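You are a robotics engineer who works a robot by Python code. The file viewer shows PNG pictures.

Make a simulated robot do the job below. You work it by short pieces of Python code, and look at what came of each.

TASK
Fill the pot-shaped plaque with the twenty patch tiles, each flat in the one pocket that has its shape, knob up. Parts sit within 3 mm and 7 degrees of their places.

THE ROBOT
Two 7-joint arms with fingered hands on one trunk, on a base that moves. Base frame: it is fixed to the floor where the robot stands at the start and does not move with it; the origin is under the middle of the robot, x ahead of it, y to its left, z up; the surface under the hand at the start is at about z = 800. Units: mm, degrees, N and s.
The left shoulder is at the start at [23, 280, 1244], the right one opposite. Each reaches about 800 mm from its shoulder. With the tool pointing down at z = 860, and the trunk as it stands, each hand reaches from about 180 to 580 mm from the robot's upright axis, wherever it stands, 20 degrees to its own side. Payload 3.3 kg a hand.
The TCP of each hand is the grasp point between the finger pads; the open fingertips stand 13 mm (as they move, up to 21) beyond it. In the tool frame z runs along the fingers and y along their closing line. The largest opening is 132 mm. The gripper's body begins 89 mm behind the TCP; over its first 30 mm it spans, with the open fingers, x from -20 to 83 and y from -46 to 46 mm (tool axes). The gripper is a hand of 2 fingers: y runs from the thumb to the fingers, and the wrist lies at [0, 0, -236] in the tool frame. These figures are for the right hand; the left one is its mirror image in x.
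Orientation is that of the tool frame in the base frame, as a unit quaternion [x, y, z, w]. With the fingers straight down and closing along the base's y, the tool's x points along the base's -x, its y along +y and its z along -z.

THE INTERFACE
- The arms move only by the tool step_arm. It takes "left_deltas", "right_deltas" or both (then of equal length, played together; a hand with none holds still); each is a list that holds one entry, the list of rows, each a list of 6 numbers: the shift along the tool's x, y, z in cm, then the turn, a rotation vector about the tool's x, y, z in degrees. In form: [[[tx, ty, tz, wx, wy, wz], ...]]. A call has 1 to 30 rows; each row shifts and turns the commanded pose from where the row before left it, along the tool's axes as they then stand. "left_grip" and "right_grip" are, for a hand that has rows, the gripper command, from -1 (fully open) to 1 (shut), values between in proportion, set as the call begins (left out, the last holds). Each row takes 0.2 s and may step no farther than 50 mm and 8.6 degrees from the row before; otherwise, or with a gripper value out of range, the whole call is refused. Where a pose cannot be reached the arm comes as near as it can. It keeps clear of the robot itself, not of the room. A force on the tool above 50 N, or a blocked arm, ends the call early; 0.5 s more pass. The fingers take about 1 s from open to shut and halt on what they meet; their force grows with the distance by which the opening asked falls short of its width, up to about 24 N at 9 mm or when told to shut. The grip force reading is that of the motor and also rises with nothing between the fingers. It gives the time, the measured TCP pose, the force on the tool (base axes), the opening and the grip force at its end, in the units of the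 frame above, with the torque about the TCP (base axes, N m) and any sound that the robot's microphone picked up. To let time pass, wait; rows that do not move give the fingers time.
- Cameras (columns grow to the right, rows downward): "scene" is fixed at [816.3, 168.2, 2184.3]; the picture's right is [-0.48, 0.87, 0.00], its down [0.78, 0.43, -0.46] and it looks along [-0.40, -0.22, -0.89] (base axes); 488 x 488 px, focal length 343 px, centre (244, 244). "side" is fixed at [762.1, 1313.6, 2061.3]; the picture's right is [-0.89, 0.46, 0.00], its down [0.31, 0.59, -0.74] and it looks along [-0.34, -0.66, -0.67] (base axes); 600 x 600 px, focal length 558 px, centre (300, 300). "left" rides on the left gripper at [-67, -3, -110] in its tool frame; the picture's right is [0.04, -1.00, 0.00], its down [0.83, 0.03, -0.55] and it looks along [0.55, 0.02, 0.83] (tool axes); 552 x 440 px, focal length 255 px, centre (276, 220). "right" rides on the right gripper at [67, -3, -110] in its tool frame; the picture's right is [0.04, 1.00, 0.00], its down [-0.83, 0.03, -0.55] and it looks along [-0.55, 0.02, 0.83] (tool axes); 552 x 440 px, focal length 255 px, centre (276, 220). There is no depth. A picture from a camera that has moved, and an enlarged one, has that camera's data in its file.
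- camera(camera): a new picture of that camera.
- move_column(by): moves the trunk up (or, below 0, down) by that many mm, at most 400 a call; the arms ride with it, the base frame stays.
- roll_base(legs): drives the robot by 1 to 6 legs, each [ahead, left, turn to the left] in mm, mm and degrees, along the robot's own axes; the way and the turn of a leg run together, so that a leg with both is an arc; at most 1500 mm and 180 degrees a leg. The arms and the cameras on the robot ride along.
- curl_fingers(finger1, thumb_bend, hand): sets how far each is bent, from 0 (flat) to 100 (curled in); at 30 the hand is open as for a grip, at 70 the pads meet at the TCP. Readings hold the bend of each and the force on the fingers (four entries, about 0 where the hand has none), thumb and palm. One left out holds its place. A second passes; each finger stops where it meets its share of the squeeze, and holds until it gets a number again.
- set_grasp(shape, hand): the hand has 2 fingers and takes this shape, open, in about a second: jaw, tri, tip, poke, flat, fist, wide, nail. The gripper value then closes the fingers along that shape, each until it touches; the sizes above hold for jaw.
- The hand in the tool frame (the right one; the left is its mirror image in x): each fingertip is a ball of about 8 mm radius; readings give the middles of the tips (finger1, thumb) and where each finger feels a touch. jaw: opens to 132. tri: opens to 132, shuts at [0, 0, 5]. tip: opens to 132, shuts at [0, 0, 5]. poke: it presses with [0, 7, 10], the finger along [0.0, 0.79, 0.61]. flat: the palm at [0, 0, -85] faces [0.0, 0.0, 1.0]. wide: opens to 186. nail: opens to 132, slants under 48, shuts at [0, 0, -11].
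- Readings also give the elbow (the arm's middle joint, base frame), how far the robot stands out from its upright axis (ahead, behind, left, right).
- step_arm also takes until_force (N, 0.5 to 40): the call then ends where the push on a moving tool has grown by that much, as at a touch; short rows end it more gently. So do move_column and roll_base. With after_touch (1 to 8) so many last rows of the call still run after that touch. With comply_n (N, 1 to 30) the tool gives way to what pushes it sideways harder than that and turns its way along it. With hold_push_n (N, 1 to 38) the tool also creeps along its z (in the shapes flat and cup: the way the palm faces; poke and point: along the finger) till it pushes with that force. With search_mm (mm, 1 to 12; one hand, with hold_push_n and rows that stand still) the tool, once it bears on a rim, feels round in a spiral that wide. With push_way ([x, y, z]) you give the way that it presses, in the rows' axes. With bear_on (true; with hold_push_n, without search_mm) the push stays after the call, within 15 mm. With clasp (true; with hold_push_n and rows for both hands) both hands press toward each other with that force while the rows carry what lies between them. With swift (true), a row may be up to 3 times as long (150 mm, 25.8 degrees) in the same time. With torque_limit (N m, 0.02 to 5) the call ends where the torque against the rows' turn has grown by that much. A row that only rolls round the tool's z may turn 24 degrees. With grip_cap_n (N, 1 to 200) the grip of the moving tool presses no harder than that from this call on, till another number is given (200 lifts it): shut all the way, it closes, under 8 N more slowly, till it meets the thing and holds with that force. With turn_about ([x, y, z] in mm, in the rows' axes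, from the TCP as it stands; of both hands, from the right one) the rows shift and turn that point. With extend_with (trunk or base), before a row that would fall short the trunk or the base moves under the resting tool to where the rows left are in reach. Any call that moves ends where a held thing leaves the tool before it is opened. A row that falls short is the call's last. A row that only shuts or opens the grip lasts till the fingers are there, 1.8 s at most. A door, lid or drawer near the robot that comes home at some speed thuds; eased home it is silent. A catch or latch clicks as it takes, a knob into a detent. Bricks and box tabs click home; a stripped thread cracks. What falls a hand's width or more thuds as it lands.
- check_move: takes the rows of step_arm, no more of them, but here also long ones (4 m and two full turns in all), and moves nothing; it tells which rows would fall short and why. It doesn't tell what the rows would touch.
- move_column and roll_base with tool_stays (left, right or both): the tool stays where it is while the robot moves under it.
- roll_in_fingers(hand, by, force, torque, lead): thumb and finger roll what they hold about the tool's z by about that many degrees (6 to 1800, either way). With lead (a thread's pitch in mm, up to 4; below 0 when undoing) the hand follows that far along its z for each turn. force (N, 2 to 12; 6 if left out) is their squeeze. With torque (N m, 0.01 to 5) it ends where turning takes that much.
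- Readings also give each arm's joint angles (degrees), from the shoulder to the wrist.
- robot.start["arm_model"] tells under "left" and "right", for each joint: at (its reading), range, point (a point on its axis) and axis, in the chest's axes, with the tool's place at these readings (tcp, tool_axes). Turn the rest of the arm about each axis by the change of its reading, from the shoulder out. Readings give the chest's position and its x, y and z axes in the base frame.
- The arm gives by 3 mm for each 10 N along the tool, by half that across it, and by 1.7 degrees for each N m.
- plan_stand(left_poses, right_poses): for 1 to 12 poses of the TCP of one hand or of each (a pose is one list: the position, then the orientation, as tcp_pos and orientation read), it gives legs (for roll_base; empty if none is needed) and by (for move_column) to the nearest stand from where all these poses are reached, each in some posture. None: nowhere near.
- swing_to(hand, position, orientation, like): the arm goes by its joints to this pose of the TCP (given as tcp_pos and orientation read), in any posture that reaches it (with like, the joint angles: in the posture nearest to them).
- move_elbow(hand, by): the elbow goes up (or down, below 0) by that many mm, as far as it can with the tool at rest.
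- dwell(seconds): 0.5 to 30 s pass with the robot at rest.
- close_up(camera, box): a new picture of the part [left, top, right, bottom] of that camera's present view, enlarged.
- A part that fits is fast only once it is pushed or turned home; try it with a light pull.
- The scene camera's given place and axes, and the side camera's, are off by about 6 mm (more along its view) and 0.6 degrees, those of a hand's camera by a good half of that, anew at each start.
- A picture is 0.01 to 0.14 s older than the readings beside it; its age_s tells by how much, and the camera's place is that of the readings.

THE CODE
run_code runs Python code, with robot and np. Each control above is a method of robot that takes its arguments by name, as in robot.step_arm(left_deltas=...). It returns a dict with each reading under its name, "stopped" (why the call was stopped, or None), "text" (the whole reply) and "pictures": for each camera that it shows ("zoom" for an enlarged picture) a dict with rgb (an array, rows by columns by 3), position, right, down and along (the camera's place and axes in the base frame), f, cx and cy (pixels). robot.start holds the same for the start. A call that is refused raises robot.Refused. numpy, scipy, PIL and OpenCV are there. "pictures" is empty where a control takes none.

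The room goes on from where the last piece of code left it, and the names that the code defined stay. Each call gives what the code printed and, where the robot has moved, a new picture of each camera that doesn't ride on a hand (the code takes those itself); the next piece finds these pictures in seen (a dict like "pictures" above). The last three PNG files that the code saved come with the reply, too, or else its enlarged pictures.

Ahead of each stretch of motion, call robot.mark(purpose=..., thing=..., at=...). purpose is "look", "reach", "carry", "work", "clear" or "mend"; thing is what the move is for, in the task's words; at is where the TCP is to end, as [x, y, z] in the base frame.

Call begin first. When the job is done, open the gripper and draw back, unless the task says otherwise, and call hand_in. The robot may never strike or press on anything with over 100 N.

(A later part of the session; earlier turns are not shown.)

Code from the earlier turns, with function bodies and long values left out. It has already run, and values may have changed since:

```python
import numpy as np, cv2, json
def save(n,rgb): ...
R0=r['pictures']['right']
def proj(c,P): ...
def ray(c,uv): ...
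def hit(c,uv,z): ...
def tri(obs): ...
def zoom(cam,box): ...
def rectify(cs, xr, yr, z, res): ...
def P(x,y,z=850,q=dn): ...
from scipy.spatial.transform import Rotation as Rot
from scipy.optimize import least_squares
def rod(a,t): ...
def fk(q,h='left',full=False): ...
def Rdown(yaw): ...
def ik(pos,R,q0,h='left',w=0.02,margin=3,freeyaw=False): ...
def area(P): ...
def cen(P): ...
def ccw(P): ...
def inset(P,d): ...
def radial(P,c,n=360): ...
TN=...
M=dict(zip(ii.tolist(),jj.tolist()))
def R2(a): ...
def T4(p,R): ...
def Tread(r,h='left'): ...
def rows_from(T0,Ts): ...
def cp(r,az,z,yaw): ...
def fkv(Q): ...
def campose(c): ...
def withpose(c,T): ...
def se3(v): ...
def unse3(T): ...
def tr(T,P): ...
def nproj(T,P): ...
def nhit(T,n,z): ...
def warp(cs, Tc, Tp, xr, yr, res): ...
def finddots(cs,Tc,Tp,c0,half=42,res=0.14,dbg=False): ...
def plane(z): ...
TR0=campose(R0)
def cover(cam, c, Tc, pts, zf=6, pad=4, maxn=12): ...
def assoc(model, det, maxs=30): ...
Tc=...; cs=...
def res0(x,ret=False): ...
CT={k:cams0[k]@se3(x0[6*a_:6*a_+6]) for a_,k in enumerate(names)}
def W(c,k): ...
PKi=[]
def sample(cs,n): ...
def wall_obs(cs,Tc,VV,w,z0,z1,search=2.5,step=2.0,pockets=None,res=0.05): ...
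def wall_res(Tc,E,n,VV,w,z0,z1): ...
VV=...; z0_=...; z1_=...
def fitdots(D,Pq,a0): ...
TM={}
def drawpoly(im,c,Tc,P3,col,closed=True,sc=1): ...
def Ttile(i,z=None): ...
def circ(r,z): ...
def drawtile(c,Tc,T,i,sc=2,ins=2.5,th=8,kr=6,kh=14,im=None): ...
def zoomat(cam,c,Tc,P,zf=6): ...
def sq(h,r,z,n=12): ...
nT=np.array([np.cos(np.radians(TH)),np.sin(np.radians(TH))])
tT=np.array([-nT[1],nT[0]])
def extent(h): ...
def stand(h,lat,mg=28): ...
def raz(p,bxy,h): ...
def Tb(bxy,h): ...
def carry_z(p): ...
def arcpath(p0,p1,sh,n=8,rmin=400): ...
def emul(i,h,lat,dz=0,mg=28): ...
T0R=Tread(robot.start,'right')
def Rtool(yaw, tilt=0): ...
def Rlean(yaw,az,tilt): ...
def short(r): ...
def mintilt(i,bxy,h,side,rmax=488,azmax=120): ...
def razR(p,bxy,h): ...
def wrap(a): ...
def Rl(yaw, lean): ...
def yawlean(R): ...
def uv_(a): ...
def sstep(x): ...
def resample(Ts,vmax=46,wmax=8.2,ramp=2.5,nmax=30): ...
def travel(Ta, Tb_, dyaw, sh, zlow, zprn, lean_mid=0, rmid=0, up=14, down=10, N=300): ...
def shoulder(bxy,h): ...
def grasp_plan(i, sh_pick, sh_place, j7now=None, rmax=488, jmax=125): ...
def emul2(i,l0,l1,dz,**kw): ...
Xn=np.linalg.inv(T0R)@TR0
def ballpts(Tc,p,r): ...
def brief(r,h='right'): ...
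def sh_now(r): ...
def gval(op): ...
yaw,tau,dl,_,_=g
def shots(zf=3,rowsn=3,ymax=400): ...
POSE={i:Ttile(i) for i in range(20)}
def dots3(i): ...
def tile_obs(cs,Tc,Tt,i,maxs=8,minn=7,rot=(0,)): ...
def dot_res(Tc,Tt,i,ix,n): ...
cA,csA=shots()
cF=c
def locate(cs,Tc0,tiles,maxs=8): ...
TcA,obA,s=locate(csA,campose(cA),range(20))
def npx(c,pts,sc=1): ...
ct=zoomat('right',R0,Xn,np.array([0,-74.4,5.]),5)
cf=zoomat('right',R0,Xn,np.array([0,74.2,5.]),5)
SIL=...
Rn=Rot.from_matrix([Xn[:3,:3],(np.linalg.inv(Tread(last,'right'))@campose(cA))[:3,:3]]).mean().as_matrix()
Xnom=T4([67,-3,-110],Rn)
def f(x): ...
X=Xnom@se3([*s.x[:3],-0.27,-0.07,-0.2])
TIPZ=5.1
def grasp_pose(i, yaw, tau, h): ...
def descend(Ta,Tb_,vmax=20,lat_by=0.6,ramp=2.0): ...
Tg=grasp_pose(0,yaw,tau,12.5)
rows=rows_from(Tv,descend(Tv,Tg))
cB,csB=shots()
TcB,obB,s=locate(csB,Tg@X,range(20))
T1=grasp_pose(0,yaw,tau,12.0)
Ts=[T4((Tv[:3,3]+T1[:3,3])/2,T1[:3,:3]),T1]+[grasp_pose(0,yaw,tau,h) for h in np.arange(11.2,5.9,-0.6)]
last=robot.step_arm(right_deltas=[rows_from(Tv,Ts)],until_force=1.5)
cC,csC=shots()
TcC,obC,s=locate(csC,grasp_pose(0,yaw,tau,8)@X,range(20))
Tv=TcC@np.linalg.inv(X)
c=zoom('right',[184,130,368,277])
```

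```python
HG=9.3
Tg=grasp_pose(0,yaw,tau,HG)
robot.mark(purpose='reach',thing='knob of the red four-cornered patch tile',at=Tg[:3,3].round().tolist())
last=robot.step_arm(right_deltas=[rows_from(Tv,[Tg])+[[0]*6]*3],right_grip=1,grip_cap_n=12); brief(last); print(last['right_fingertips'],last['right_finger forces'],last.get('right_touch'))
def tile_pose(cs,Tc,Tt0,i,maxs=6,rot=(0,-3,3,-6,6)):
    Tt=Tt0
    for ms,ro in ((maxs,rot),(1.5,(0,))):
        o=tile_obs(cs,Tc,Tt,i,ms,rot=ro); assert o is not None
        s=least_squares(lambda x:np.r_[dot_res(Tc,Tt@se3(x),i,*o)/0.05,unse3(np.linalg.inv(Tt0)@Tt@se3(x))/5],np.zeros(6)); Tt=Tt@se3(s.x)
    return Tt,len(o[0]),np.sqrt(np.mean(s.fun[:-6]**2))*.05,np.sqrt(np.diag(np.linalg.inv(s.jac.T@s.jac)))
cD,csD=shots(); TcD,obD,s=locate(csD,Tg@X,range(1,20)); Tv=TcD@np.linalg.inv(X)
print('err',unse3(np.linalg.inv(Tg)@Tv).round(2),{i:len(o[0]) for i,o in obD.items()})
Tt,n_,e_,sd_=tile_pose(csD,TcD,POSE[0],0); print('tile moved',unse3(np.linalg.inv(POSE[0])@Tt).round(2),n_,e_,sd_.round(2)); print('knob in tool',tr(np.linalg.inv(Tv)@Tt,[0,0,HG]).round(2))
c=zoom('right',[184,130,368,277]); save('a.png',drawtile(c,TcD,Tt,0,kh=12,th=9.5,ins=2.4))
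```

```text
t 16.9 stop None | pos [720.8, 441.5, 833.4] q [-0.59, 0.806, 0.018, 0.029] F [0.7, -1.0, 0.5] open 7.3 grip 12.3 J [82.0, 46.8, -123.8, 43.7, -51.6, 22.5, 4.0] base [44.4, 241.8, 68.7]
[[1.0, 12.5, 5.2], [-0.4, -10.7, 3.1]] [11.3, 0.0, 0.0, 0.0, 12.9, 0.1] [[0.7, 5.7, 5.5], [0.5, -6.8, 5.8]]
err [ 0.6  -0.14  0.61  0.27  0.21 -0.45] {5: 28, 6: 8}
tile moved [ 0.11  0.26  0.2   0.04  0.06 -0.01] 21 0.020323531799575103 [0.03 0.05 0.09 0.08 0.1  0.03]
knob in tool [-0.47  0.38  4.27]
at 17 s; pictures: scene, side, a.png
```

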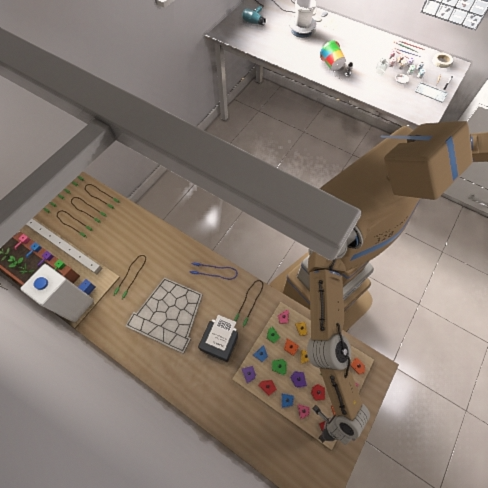

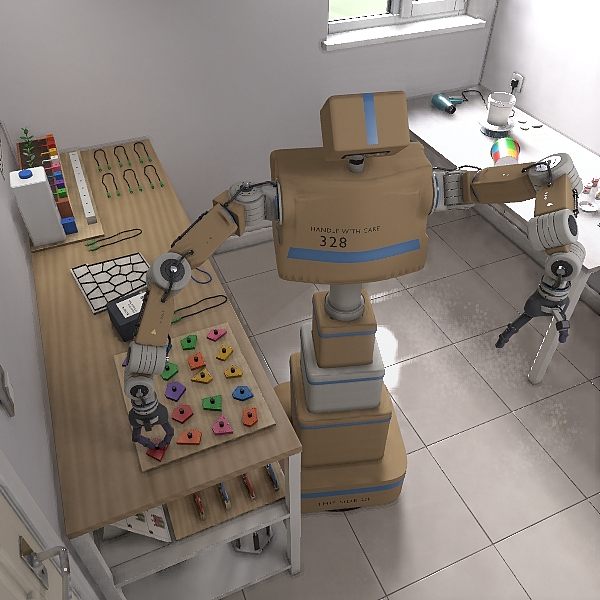

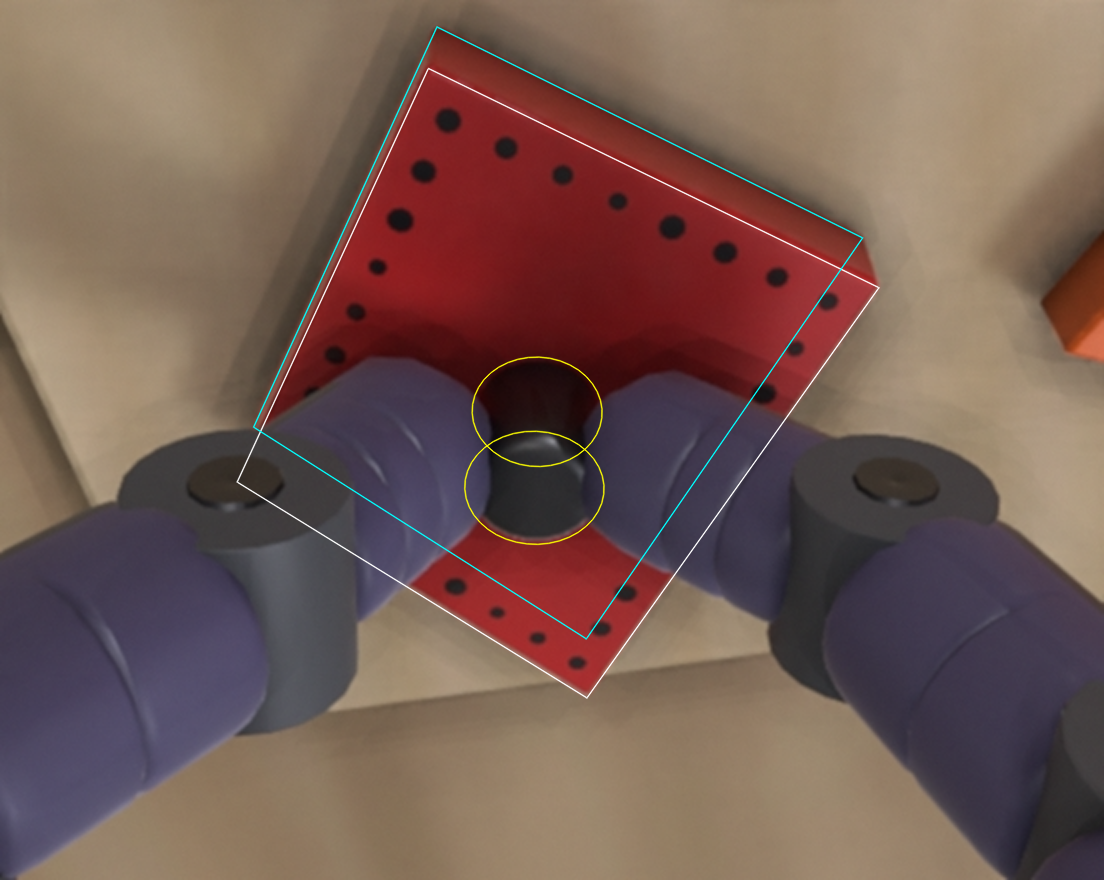

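```python
GH=np.linalg.inv(Tv)@Tt      # tile in the tool frame
TH_=9.4; ZFL=z0_; ZW=z1_; ZSEAT=ZFL+TH_
print(ZFL,ZW,ZSEAT)
def place_pose(i,GH,h): return T4([*TM[i]['c'],ZSEAT+h],np.eye(3))@np.linalg.inv(GH)
bnow=np.array(last['robot x, y, heading'][:2]); latnow=bnow@tT; print(latnow,bnow@nT)
for l2_ in (145,135,120):
    shift=tT*(latnow-l2_); S_=T4([*shift,0],np.eye(3)); sh=sh_now(last)
    Tl=T4(Tv[:3,3]+[0,0,40],Tv[:3,:3]); Tq=place_pose(0,GH,16)
    Ts=travel(np.linalg.inv(S_)@Tl,Tq,-133,sh-shift,880,927,rmid=380,up=0); Ts=resample(Ts)+[place_pose(0,GH,-3)]
    print(l2_,len(Ts),np.hypot(*(TM[0]['c']-sh+shift)),short(robot.check_move(right_deltas=[rows_from(Tv,[Tl]+[S_@T for T in Ts])])))
    print([ (i,np.round(grasp_plan(i,sh-shift,sh-shift,rmax=482)[:3]).tolist()) for i in (1,2,5,6,15,16,8,3,14)])
save('a.png',np.zeros((8,8,3)))
```

```text
814.4504252678425 819.903109085899 823.8504252678425
244.5689123028223 24.992941703897596
145 21 485.1365940236862 ([], 'every row is in reach')
[(1, [162.0, -4.0, -203.0]), (2, [159.0, 0.0, -194.0]), (5, [66.0, 6.0, -55.0]), (6, [69.0, 0.0, -10.0]), (15, [72.0, 0.0, 4.0]), (16, [48.0, 0.0, 48.0]), (8, [153.0, 0.0, -192.0]), (3, [126.0, 0.0, -161.0]), (14, [30.0, 0.0, 33.0])]
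135 21 480.90842754889326 ([], 'every row is in reach')
[(1, [-156.0, -4.0, -203.0]), (2, [159.0, 0.0, -194.0]), (5, [63.0, 8.0, -55.0]), (6, [72.0, 0.0, -10.0]), (15, [72.0, 0.0, 4.0]), (16, [48.0, 0.0, 48.0]), (8, [153.0, 0.0, -192.0]), (3, [129.0, 0.0, -161.0]), (14, [33.0, 0.0, 33.0])]
120 21 474.89053152017937 ([], 'every row is in reach')
[(1, [-177.0, -8.0, -203.0]), (2, [162.0, 0.0, -194.0]), (5, [75.0, 12.0, -55.0]), (6, [72.0, 0.0, -10.0]), (15, [72.0, 0.0, 4.0]), (16, [51.0, 0.0, 48.0]), (8, [156.0, 0.0, -192.0]), (3, [129.0, 0.0, -161.0]), (14, [36.0, 0.0, 33.0])]
at 17 s; pictures: scene, side, a.png
```

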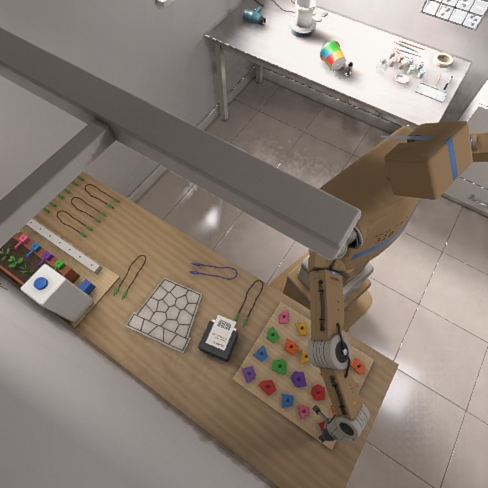

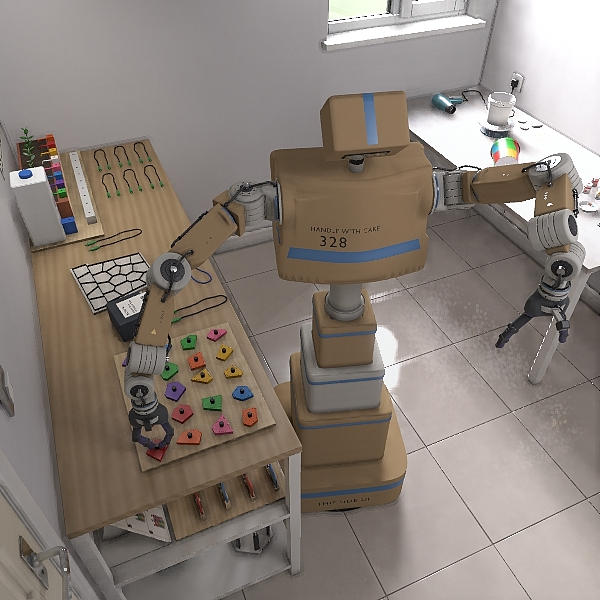

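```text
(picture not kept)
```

```python
def roll_to(lat,npos=25):
    global last
    x,y,h=last['robot x, y, heading']; d=R2(-h)@(nT*npos+tT*lat-[x,y])
    last=robot.roll_base(legs=[[float(d[0]),float(d[1]),0]]); brief(last)
robot.mark(purpose='carry',thing='red four-cornered patch tile to its pocket in the rim of the plaque',at=place_pose(0,GH,0)[:3,3].round().tolist())
Tl=T4(Tv[:3,3]+[0,0,42],Tv[:3,:3])
last=robot.step_arm(right_deltas=[rows_from(Tv,descend(Tv,Tl,vmax=20))]); brief(last)
assert last['stopped'] is None and last['right_opening']>4
roll_to(142)
OFFS=np.array([0,-3,3.])   # map minus reading
def guess(c): T=campose(c)@np.linalg.inv(Xnom); T[:3,3]+=OFFS; return T
cE,csE=shots(); TcE,obE,s=locate(csE,guess(cE)@X,range(1,20)); Tv=TcE@np.linalg.inv(X)
print({i:len(o[0]) for i,o in obE.items()},'map-reading',Tv[:3,3]-(campose(cE)@np.linalg.inv(Xnom))[:3,3])
Tt,n_,e_,sd_=tile_pose(csE,TcE,Tv@GH,0); print('slip',unse3(np.linalg.inv(Tv@GH)@Tt).round(2),n_,e_)
save('a.png',drawtile(cE,TcE,Tt,0,kh=12,th=9.5,ins=2.4))
```

```text
t 18.3 stop None | pos [720.9, 442.3, 875.2] q [-0.59, 0.807, 0.018, 0.029] F [1.0, -0.3, -0.2] open 7.2 grip 11.8 J [89.6, 50.7, -122.9, 50.8, -58.1, 19.4, 3.2] base [44.4, 241.8, 68.7]
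t 19.9 stop None | pos [715.3, 339.0, 875.5] q [-0.589, 0.807, 0.017, 0.029] F [0.3, -1.1, 1.3] open 7.2 grip 11.8 J [89.7, 50.8, -122.9, 50.8, -58.1, 19.4, 3.1] base [39.9, 139.8, 69.0]
{2: 25, 5: 12, 6: 29, 7: 19, 10: 28, 11: 17} map-reading [ 0.31606086 -1.62344077  2.23843432]
slip [ 0.17 -0.01  0.01 -0.2  -0.48 -0.13] 21 0.020868560853509962
at 20 s; pictures: scene, side, a.png
```

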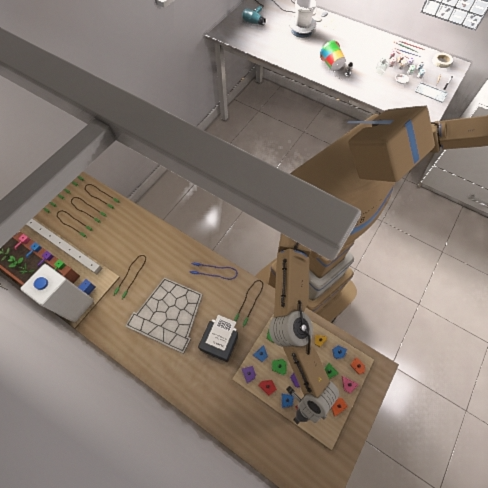

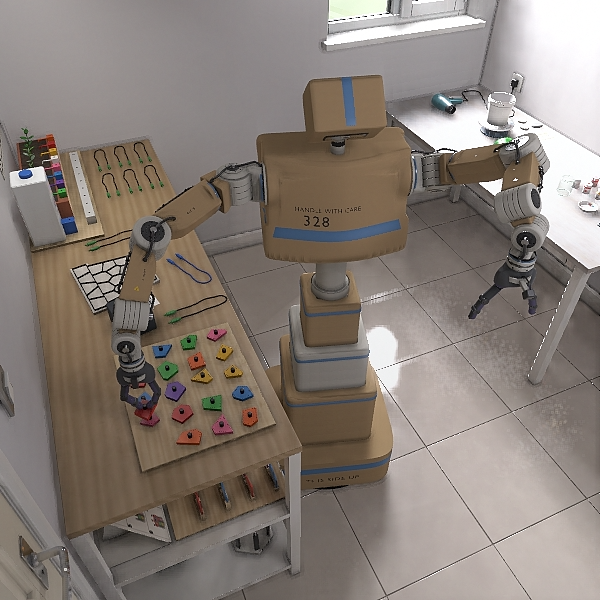

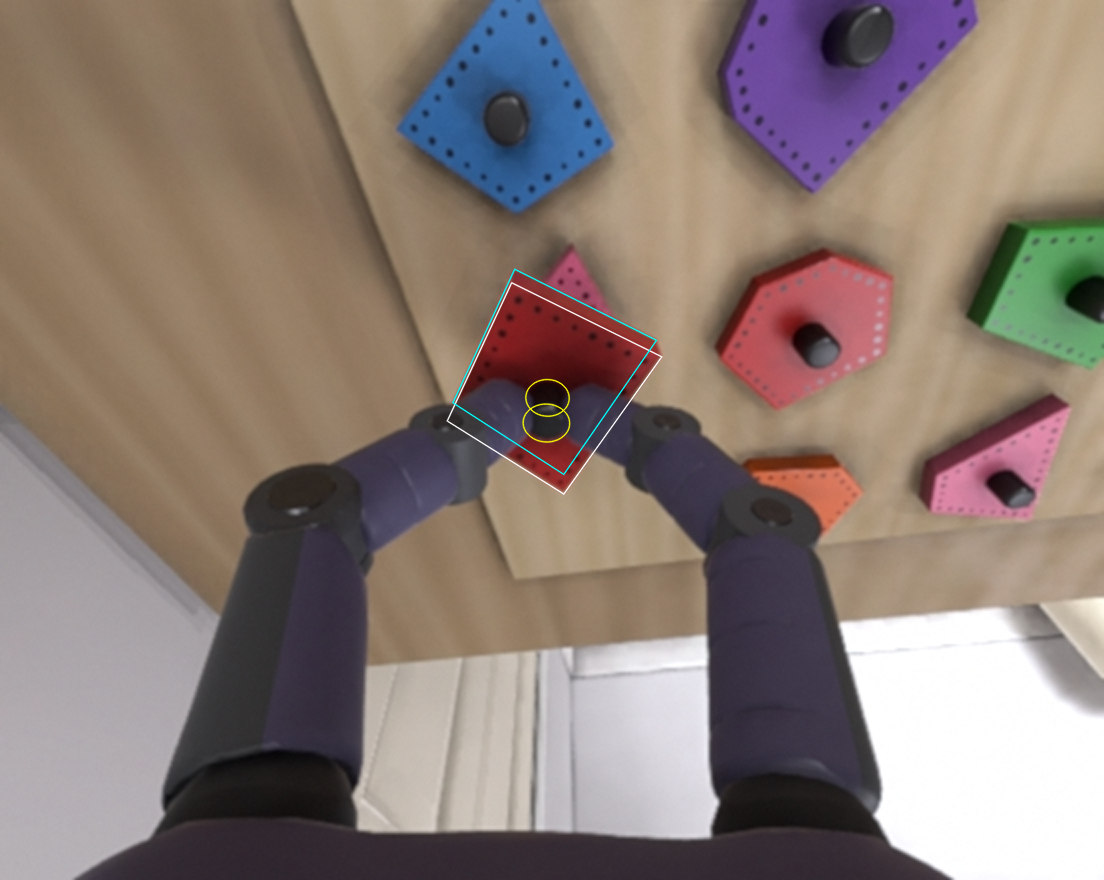

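```python
PRN=np.array([[608,-108],[593,10],[702,26],[716,-95]],float); LBL=np.array([[571,-96],[561,-18],[674,-5],[684,-81]],float)
def pdist(P,p): return -cv2.pointPolygonTest(P.astype(np.float32),(float(p[0]),float(p[1])),True)
def clearance(T0_,Ts,GH=None,i=None):
    # least height over the printer and over other tiles' knobs, along the rows
    cp,ck=1e9,1e9; TT_=[T0_]+list(Ts)
    for A,B in zip(TT_[:-1],TT_[1:]):
        d=unse3(np.linalg.inv(A)@B)
        for s_ in np.linspace(0,1,8):
            T=A@se3(d*s_)
            pts=tr(T,[[0,22,13],[0,-22,13],[0,0,13],[0,36,1],[0,-36,1],[0,55,-20],[0,-55,-20],[80,0,-85]])
            if GH is not None:
                Q=inset(TM[i]['poly'],2.4); Q=np.vstack([Q,(Q+np.roll(Q,1,0))/2,Q/2]); pts=np.vstack([pts,tr(T@GH,np.c_[Q,np.full(len(Q),-TH_)])])
            for p in pts:
                if min(pdist(PRN,p),pdist(LBL,p))<10: cp=min(cp,p[2]-881)
            K=np.array([POSE[k][:3,3] for k in POSE if k!=i]); dd=np.linalg.norm(pts[:,None,:2]-K[None,:,:2],axis=2)
            m=dd<14
            if m.any(): ck=min(ck,(pts[:,None,2]-K[None,:,2]-12)[m].min())
    return round(cp,1),round(ck,1)
def locate_pl(cs,Tc0,tiles,search=(4,2,0.8),pockets=None,maxs=6):
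    Tc=Tc0
    for k,sr in enumerate(search):
        E,n=wall_obs(cs,Tc,VV,WH,ZFL,ZW,sr,pockets=pockets)
        ob={i:tile_obs(cs,Tc,POSE[i],i,maxs if k==0 else 2.5) for i in tiles}; ob={i:o for i,o in ob.items() if o is not None}
        def f(x):
            T=Tc@se3(x); return np.concatenate([wall_res(T,E,n,VV,WH,ZFL,ZW)/0.15]+[dot_res(T,POSE[i],i,*o)/0.1 for i,o in ob.items()]+[unse3(np.linalg.inv(Tc0)@T)/[4,4,4,.7,.7,.7]])
        s=least_squares(f,np.zeros(6),loss='soft_l1'); s=least_squares(f,s.x if np.abs(s.x).max()>1e-2 else np.zeros(6),loss='cauchy'); Tc=Tc@se3(s.x)
    return Tc,(E,n),ob,s
def drawlat(im,c,Tc,sc=2):
    for j in range(20):
        Q=inset(VV[PKi[j]],WH); drawpoly(im,c,Tc,np.c_[Q,np.full(len(Q),ZW)],(0,255,0),sc=sc)
    return im
WH=1.3
GH=np.linalg.inv(Tv)@Tt; Tq=place_pose(0,GH,18); sh=sh_now(last)
Ts=resample(travel(Tv,Tq,-133,sh,880,928,rmid=380,up=0)); rows=rows_from(Tv,Ts); print(len(rows),clearance(Tv,Ts,GH,0)); ck=short(robot.check_move(right_deltas=[rows])); print(ck)
assert not ck[0] and min(clearance(Tv,Ts,GH,0))>10
last=robot.step_arm(right_deltas=[rows]); brief(last)
cG,csG=shots(); TcG,wo,obG,s=locate_pl(csG,guess(cG)@X,[]); Tv=TcG@np.linalg.inv(X)
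print(len(wo[0]),'med',np.median(np.abs(s.fun[:-6]))*.15,'sd',np.sqrt(np.diag(np.linalg.inv(s.jac.T@s.jac))).round(3),'map-reading',Tv[:3,3]-(campose(cG)@np.linalg.inv(Xnom))[:3,3])
Tt,n_,e_,sd_=tile_pose(csG,TcG,Tv@GH,0); print('slip',unse3(np.linalg.inv(Tv@GH)@Tt).round(2),n_,e_)
print('tile rel. seat',unse3(np.linalg.inv(T4([*TM[0]['c'],ZSEAT],np.eye(3)))@Tt).round(2))
save('a.png',drawlat(drawtile(cG,TcG,Tt,0,kh=12,th=9.5,ins=2.4),cG,TcG))
```

```text
20 (np.float64(71.4), np.float64(21.1))
([], 'every row is in reach')
t 24.5 stop None | pos [730.1, -180.4, 854.2] q [0.5, 0.865, -0.02, 0.023] F [0.6, -0.6, 0.0] open 6.5 grip 5.7 J [98.4, 111.9, -131.6, 48.4, -60.5, 16.2, 71.7] base [39.9, 140.2, 69.0]
632 med 0.04413839462140867 sd [0.043 0.047 0.044 0.011 0.011 0.007] map-reading [0.175154   1.31059267 4.23645011]
slip [ 0.21 -0.45 -0.48  0.22  0.33  1.72] 21 0.028248532395503685
tile rel. seat [ 2.29  4.11 19.62  0.21  0.45  1.95]
at 24 s; pictures: scene, side, a.png
```

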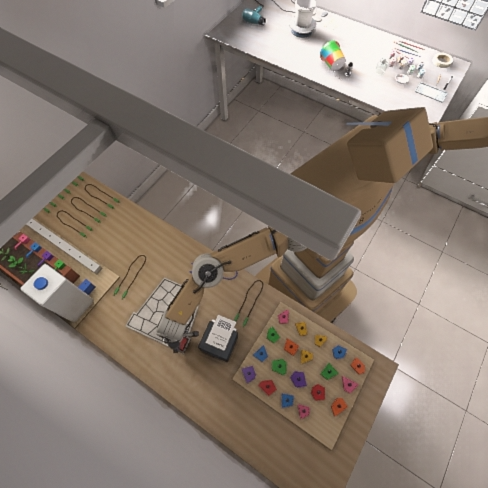

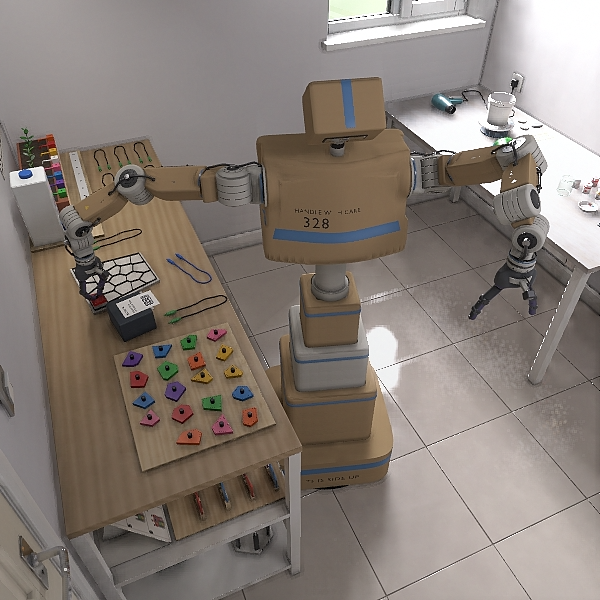

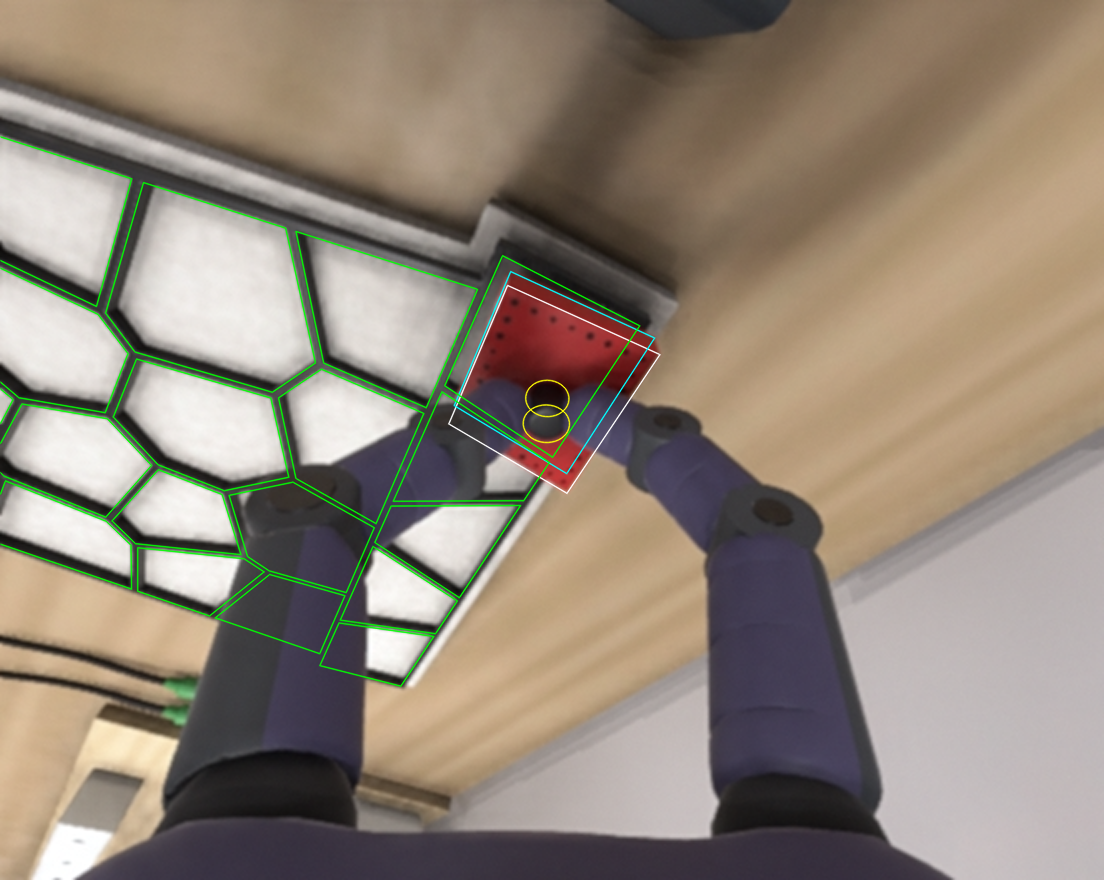

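```python
print(last['right_fingertips'],last['right_finger forces'],last.get('right_touch'))
def look_pl(i,GH,Tg=None,quiet=False):
    global Tv,Tt,Tc,cc,cs,GHn
    cc,cs=shots(); placed=[k for k in DONE]
    Tc,wo,ob,s=locate_pl(cs,(guess(cc) if Tg is None else Tg)@X,placed,pockets=[j for j in range(20) if j not in [M[k] for k in DONE]]); Tv=Tc@np.linalg.inv(X)
    Tt,n_,e_,sd_=tile_pose(cs,Tc,Tv@GH,i); GHn=np.linalg.inv(Tv)@Tt
    rel=unse3(np.linalg.inv(T4([*TM[i]['c'],ZSEAT],np.eye(3)))@Tt)
    sd=np.sqrt(np.diag(np.linalg.inv(s.jac.T@s.jac)))
    print(f'  walls {len(wo[0])} dots {sum(len(o[0]) for o in ob.values())} med {np.median(np.abs(s.fun[:-6])):.2f} sd {sd[:3].max():.2f} | held dots {n_} rms {e_:.3f} slip',unse3(np.linalg.inv(GH)@GHn).round(2),'| rel seat',rel.round(2),'| map-read',(Tv[:3,3]-(campose(cc)@np.linalg.inv(Xnom))[:3,3]).round(1))
    return rel
DONE=[]
np.set_printoptions(suppress=True,linewidth=200)
GH=np.linalg.inv(Tv)@Tt; Tq=place_pose(0,GH,8)
last=robot.step_arm(right_deltas=[rows_from(Tv,descend(Tv,Tq,vmax=8))]); brief(last); print(last['right_fingertips'],last['right_finger forces'],last.get('right_touch'))
OFFS=np.array([0,1,4.]); rel=look_pl(0,GH); print('exec err',unse3(np.linalg.inv(Tq)@Tv).round(2))
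c=zoom('right',[184,110,368,257]); save('a.png',drawlat(drawtile(c,Tc,Tt,0,kh=12,th=9.4,ins=2.4),c,Tc))
```

```text
[[1.0, 12.5, 5.2], [-0.4, -11.3, 4.5]] [5.4, 0.0, 0.0, 0.0, 5.4, 0.1] [[-0.3, 6.5, 4.9], [-1.3, -4.9, 4.8]]
t 25.5 stop None | pos [726.8, -185.0, 841.5] q [0.515, 0.857, -0.021, 0.028] F [0.2, 0.5, -0.4] open 6.4 grip 5.1 J [101.7, 112.9, -135.3, 48.5, -58.6, 15.1, 73.7] base [39.9, 140.2, 69.0]
[[1.0, 12.5, 5.2], [-0.4, -11.3, 4.5]] [5.5, 0.0, 0.0, 0.0, 5.3, 0.0] [[-0.2, 6.2, 5.0], [-1.2, -5.2, 5.4]]
  walls 599 dots 0 med 0.35 sd 0.05 | held dots 21 rms 0.034 slip [ 0.04  0.02 -0.02  0.03 -0.03  0.06] | rel seat [-1.26 -0.18  7.   -0.02 -0.13  0.01] | map-read [-1.   0.8  4.6]
exec err [ 0.52 -1.24  0.95 -0.05 -0.09  0.05]
at 26 s; pictures: scene, side, a.png
```

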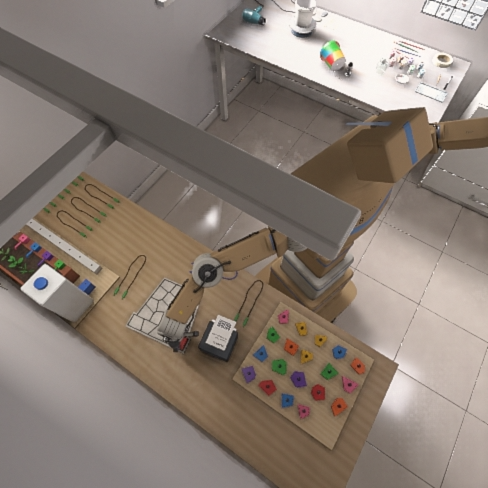

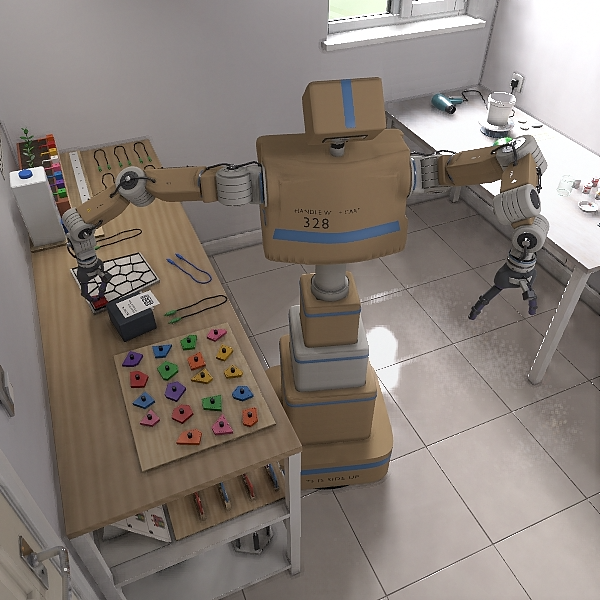

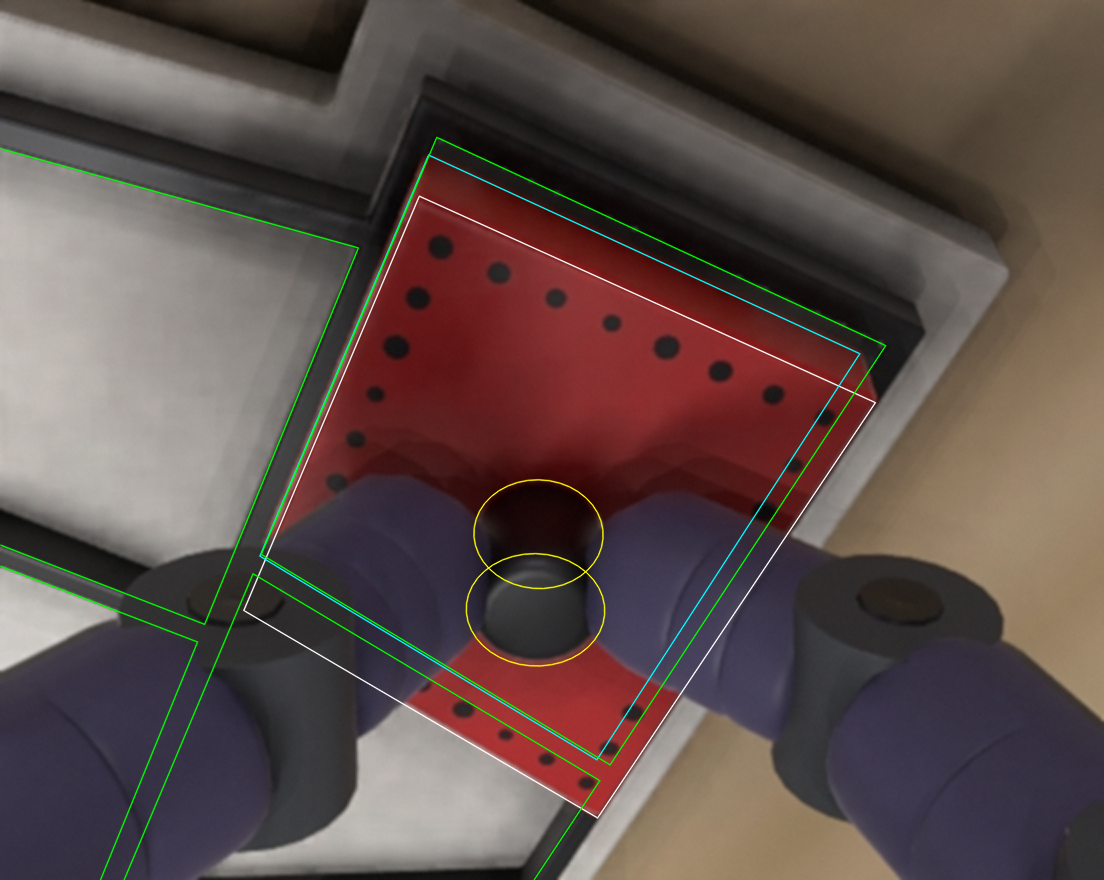

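```python
GH=GHn; Tq=place_pose(0,GH,6.5); Ta=Tv
last=robot.step_arm(right_deltas=[rows_from(Tv,[Tq])]); brief(last)
rel=look_pl(0,GH); print('cmd',(Tq[:3,3]-Ta[:3,3]).round(2),'exec err',(Tv[:3,3]-Tq[:3,3]).round(2))
save('a.png',np.zeros((8,8,3)))
```

```text
t 26.4 stop None | pos [728.1, -183.7, 841.1] q [0.515, 0.857, -0.021, 0.028] F [-0.1, -0.3, -0.3] open 6.4 grip 5.8 J [101.9, 112.6, -135.8, 48.1, -58.6, 15.4, 73.7] base [39.9, 140.2, 69.0]
  walls 571 dots 0 med 0.36 sd 0.05 | held dots 21 rms 0.037 slip [-0.    0.    0.    0.    0.01  0.01] | rel seat [-0.25  0.09  6.67 -0.03 -0.11  0.06] | map-read [-0.8  2.2  3.7]
cmd [ 1.29  0.17 -0.5 ] exec err [-0.28  0.09  0.16]
at 26 s; pictures: scene, side, a.png
```

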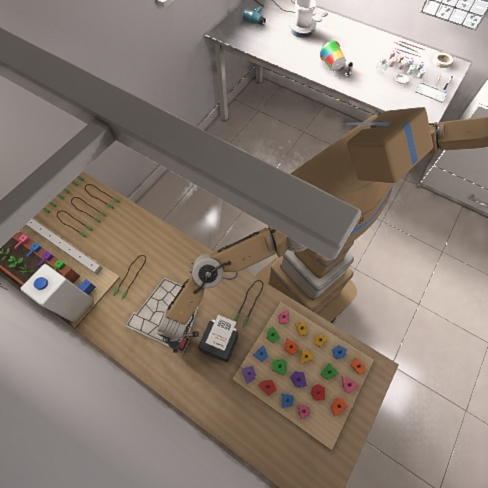

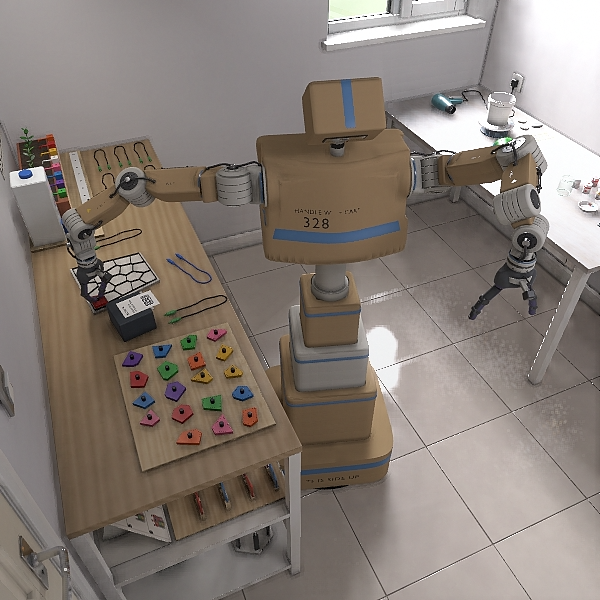

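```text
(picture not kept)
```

```python
GH=GHn; Ta=Tv; Ts=[place_pose(0,GH,h) for h in (5.5,4,2.5,1.3,0.3,-0.6,-1.4,-2.2)]
last=robot.step_arm(right_deltas=[rows_from(Tv,Ts)],until_force=2.5); brief(last)
rel=look_pl(0,GH)
c=zoom('right',[184,110,368,257]); save('a.png',drawlat(drawtile(c,Tc,Tt,0,kh=12,th=9.4,ins=2.4),c,Tc))
```

```text
t 28.1 stop stopped in row 6 (right hand): the force on the tool changed by as much as was asked; the commanded pose now lies on the row's line, as far along as the tool got | pos [727.7, -184.6, 834.8] q [0.515, 0.857, -0.021, 0.028] F [-0.5, -0.3, 1.5] open 7.0 grip 7.0 J [104.2, 112.0, -139.4, 46.8, -57.3, 16.3, 73.9] base [39.9, 140.2, 69.0]
  walls 590 dots 0 med 0.36 sd 0.05 | held dots 21 rms 0.031 slip [ 0.33  0.24  0.13  0.06  0.19 -0.01] | rel seat [-0.55 -0.29  0.72  0.02  0.1   0.01] | map-read [-0.5  1.   5. ]
at 28 s; pictures: scene, side, a.png
```

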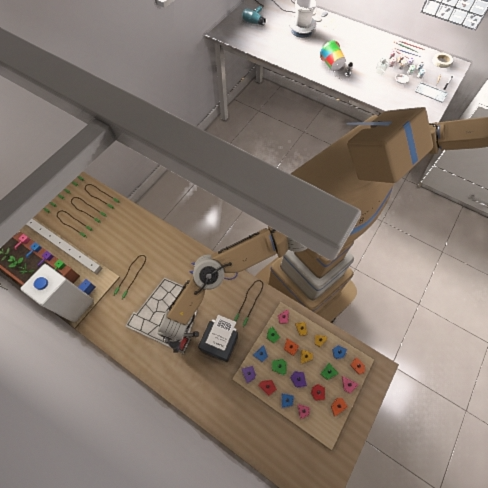

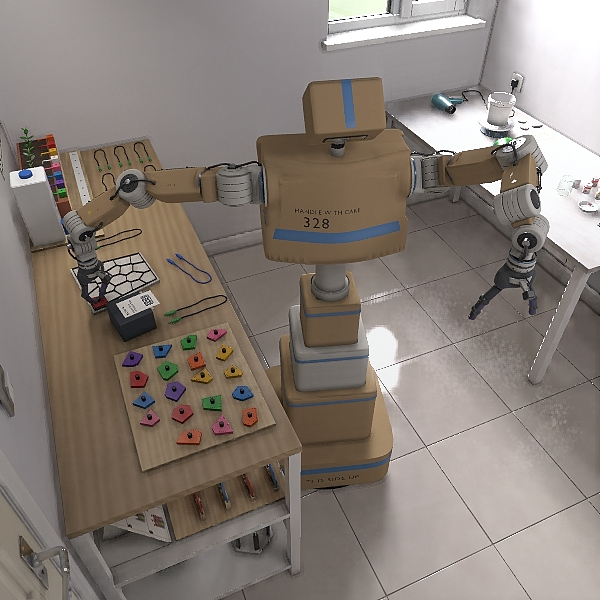

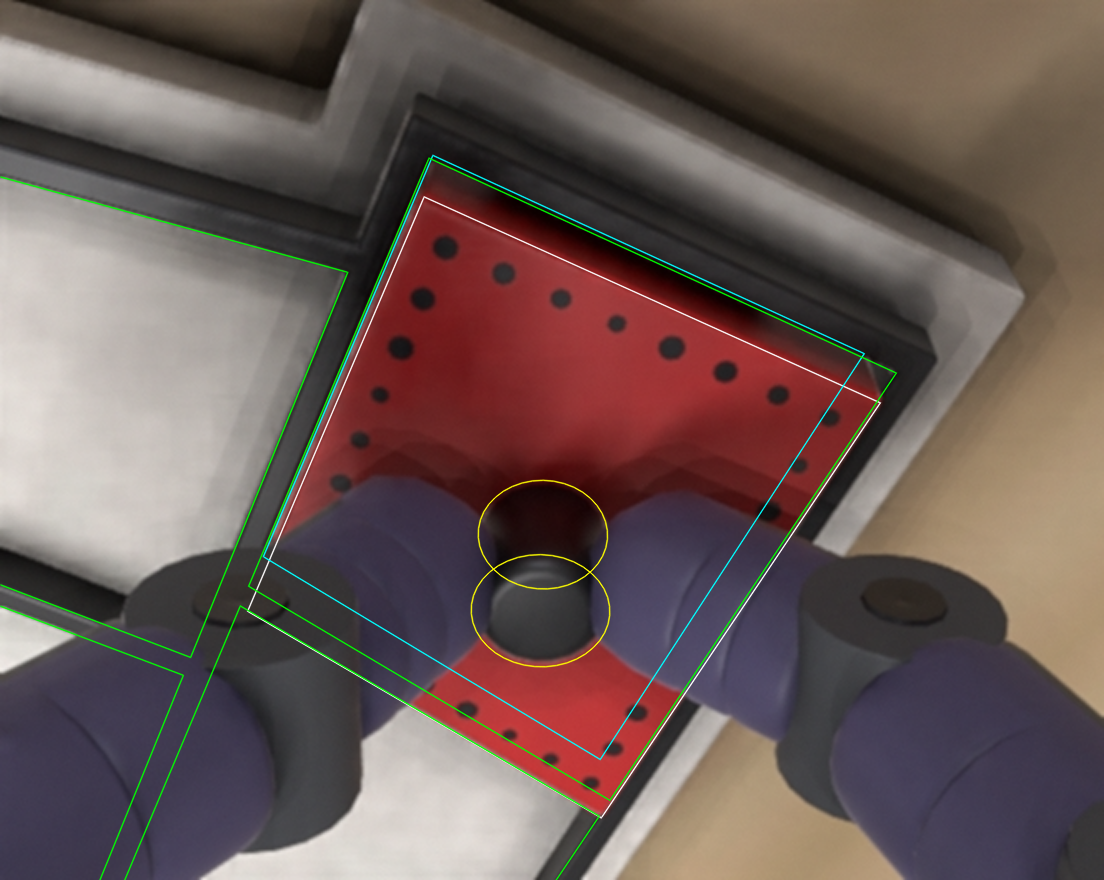

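```python
ZSEAT=824.55; TH_=10.05; OPEN=26; OPREL=23
NAME={i:f'{TN[i]} patch tile' for i in range(20)}
Rcmd=Tv[:3,:3].copy()
def filt(gain=0.3):
    global Rcmd
    Rcmd=Rcmd@Rot.from_rotvec(gain*Rot.from_matrix(Rcmd.T@Tv[:3,:3]).as_rotvec()).as_matrix()
def run(Ts,long=False,check=False,**kw):
    # rows in the commanded axes; short moves keep the present offset of the real pose from the commanded one
    global Rcmd,last
    dR=np.eye(3) if long else Tv[:3,:3].T@Rcmd
    Tc_=[T4(T[:3,3],T[:3,:3]@dR) for T in Ts]
    rows=rows_from(T4(Tv[:3,3],Rcmd),Tc_)
    if check:
        ck=short(robot.check_move(right_deltas=[rows])); assert not ck[0],ck[1]
    last=robot.step_arm(right_deltas=[rows],**kw); Rcmd=Tc_[-1][:3,:3]
    print(f"  t {last['time_s']} rows {len(rows)} F {last['right_ft_force']} open {last['right_opening']} grip {last['right_grasp_force']} J {last['right_joint angles']}",(last['stopped'] or '')[:70],[v for k,v in last.items() if 'sound' in k or 'short' in k])
    return last
def release(i):
    global last,Tv,Tt
    robot.mark(purpose='clear',thing=NAME[i],at=Tv[:3,3].round().tolist())
    last=robot.step_arm(right_deltas=[[[0]*6]],right_grip=gval(OPREL)); print('  released, open',last['right_opening'],last['right_finger forces'])
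    rel=look_pl(i,GHn,Tv); filt()
    if abs(rel[2])<1 and np.hypot(rel[3],rel[4])<1.2:
        POSE[i]=T4([*Tt[:2,3],ZSEAT],Rot.from_euler('z',rel[5],degrees=True).as_matrix()); DONE.append(i); SEAT[i]=rel; return True
    return False
SEAT={}
def knobcost(p,yaw,others):
    if not len(others): return 0
    d=np.array(others)-p; u=uv_(yaw+90); al=np.abs(d@u); ac=np.abs(d@uv_(yaw))
    return float(np.max(np.clip(56-al,0,None)*np.clip(20-ac,0,None)))*0.5
def grasp_plan(i,sh_pick,sh_place,j7now=None,rmax=482,jmax=125,taus=(0,2,4,6,8,10,12)):
    best=None; ob=[POSE[k][:2,3] for k in POSE if k!=i]; src=POSE[i][:2,3]; rot=-np.degrees(np.arctan2(POSE[i][1,0],POSE[i][0,0]))
    for tau in taus:
        for sg in ((1,) if tau==0 else (1,-1)):
            for yaw in np.arange(-180,180,3.):
                for dl in (rot,rot-360):
                    if abs(dl)>215: continue
                    w0=src-236*np.sin(np.radians(sg*tau))*uv_(yaw)-sh_pick; w1=TM[i]['c']-236*np.sin(np.radians(sg*tau))*uv_(yaw+dl)-sh_place
                    if max(np.hypot(*w0),np.hypot(*w1))>rmax: continue
                    j0=wrap(np.degrees(np.arctan2(w0[1],w0[0]))+45-yaw); j1=j0+np.degrees(np.arctan2(w1[1],w1[0])-np.arctan2(w0[1],w0[0]))-dl
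                    if max(abs(j0),abs(j1))>jmax: continue
                    cost=abs(j1-j0)+0.4*abs(dl)+(0 if j7now is None else 0.6*abs(j0-j7now))+0.4*max(abs(j0),abs(j1))+knobcost(TM[i]['c'],yaw+dl,ob)
                    # the camera should look over the plaque rather than off its edge
                    cost+=0.15*np.linalg.norm(TM[i]['c']+10*uv_(yaw+dl)-[645,-290])
                    if best is None or cost<best[0]: best=(cost,yaw,sg*tau,dl,j0,j1)
        if best: return best[1:]
ERR={'reach':[np.array([-2,-4,-2.])],'carry':[np.array([2.1,4.5,2.1])]}
def bias(k): return np.mean(ERR[k][-4:],0)
def reach(i,sh_place=None,hpre=14.5,**kw):
    global G_,Tv,Tc,cc,cs,OFFS
    sh=sh_now(last); j7=last['right_joint angles'][6]
    yaw,tau,dl,j0,j1=G_=grasp_plan(i,sh,sh if sh_place is None else sh_place,j7,**kw); print('tile',i,TN[i],'plan',np.round(G_))
    Tg=grasp_pose(i,yaw,tau,hpre); aim=Tg.copy(); bs=bias('reach'); aim[:3,3]-=bs
    d0=Tv[:2,3]-sh; d1=aim[:2,3]-sh; daz=np.degrees(np.arctan2(d1[1],d1[0])-np.arctan2(d0[1],d0[0]))
    for lm,rm in ((0,380),(6,400),(12,420),(12,470)):
        Ts=resample(travel(Tv,aim,daz-(j0-j7),sh,868,916,rmid=rm,lean_mid=lm,up=9,down=9))
        extra=[T4(grasp_pose(i,yaw,tau,6)[:3,3]+3*np.r_[d1/np.hypot(*d1),0],Tg[:3,:3])]
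        ck=short(robot.check_move(right_deltas=[rows_from(Tv,Ts[-29:]+extra)]))
        if not ck[0]: break
        print('  retry',ck[1][:140])
    assert not ck[0]
    cl=clearance(Tv,Ts); print('  clearance',cl); assert cl[0]>12
    robot.mark(purpose='reach',thing='knob of the '+NAME[i],at=grasp_pose(i,yaw,tau,HG)[:3,3].round().tolist())
    run(Ts,long=True,right_grip=gval(OPEN)); assert last['stopped'] is None
    OFFS=np.array([0,-2,2.5]); look_b(i); e=Tv[:3,3]-Tg[:3,3]; ERR['reach'].append(e+bs); print('  arrival error',e.round(2),unse3(np.linalg.inv(Tg)@Tv)[3:].round(2))
def look_b(i,Tg=None,own=True):
    global Tv,Tc,cc,cs
    cc,cs=shots(); Tc,ob,s=locate(cs,(guess(cc) if Tg is None else Tg)@X,[k for k in range(20) if k not in DONE and (own or k!=i)]); Tv=Tc@np.linalg.inv(X); filt()
    print('  dots',{k:len(o[0]) for k,o in ob.items()},'rms %.3f'%(np.sqrt(np.mean(s.fun[:-6]**2))*.06),'map-read',(Tv[:3,3]-(campose(cc)@np.linalg.inv(Xnom))[:3,3]).round(1))
HG=9.1
print(release(0))
reach(1)
c=zoom('right',[184,110,368,257]); save('a.png',drawtile(c,Tc,POSE[1],1,kh=12,th=10,ins=2.4))
```

```text
released, open 23.9 [0.1, 0.0, 0.0, 0.0, 0.0, 0.0]
  walls 577 dots 0 med 0.38 sd 0.05 | held dots 23 rms 0.030 slip [ 0.35  0.64 -0.34 -0.07  0.01 -0.  ] | rel seat [-0.5  -0.35 -0.08 -0.07  0.09 -0.  ] | map-read [-0.6  1.9  4.5]
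True
tile 1 pink plan [  81.    4. -203.   -2.  125.]
  clearance (np.float64(37.0), np.float64(-10.8))
  t 34.0 rows 22 F [-1.4, -0.1, -0.8] open 25.5 grip 0.1 J [79.5, 45.4, -112.3, 35.6, -60.6, 20.3, -14.5]  []
  dots {1: 21, 2: 19, 5: 7, 6: 27, 7: 18, 10: 27, 11: 10} rms 0.038 map-read [ 0.8 -1.9  4.2]
  arrival error [5.51 2.69 3.04] [-0.17 -0.04  0.26]
at 34 s; pictures: scene, side, a.png
```

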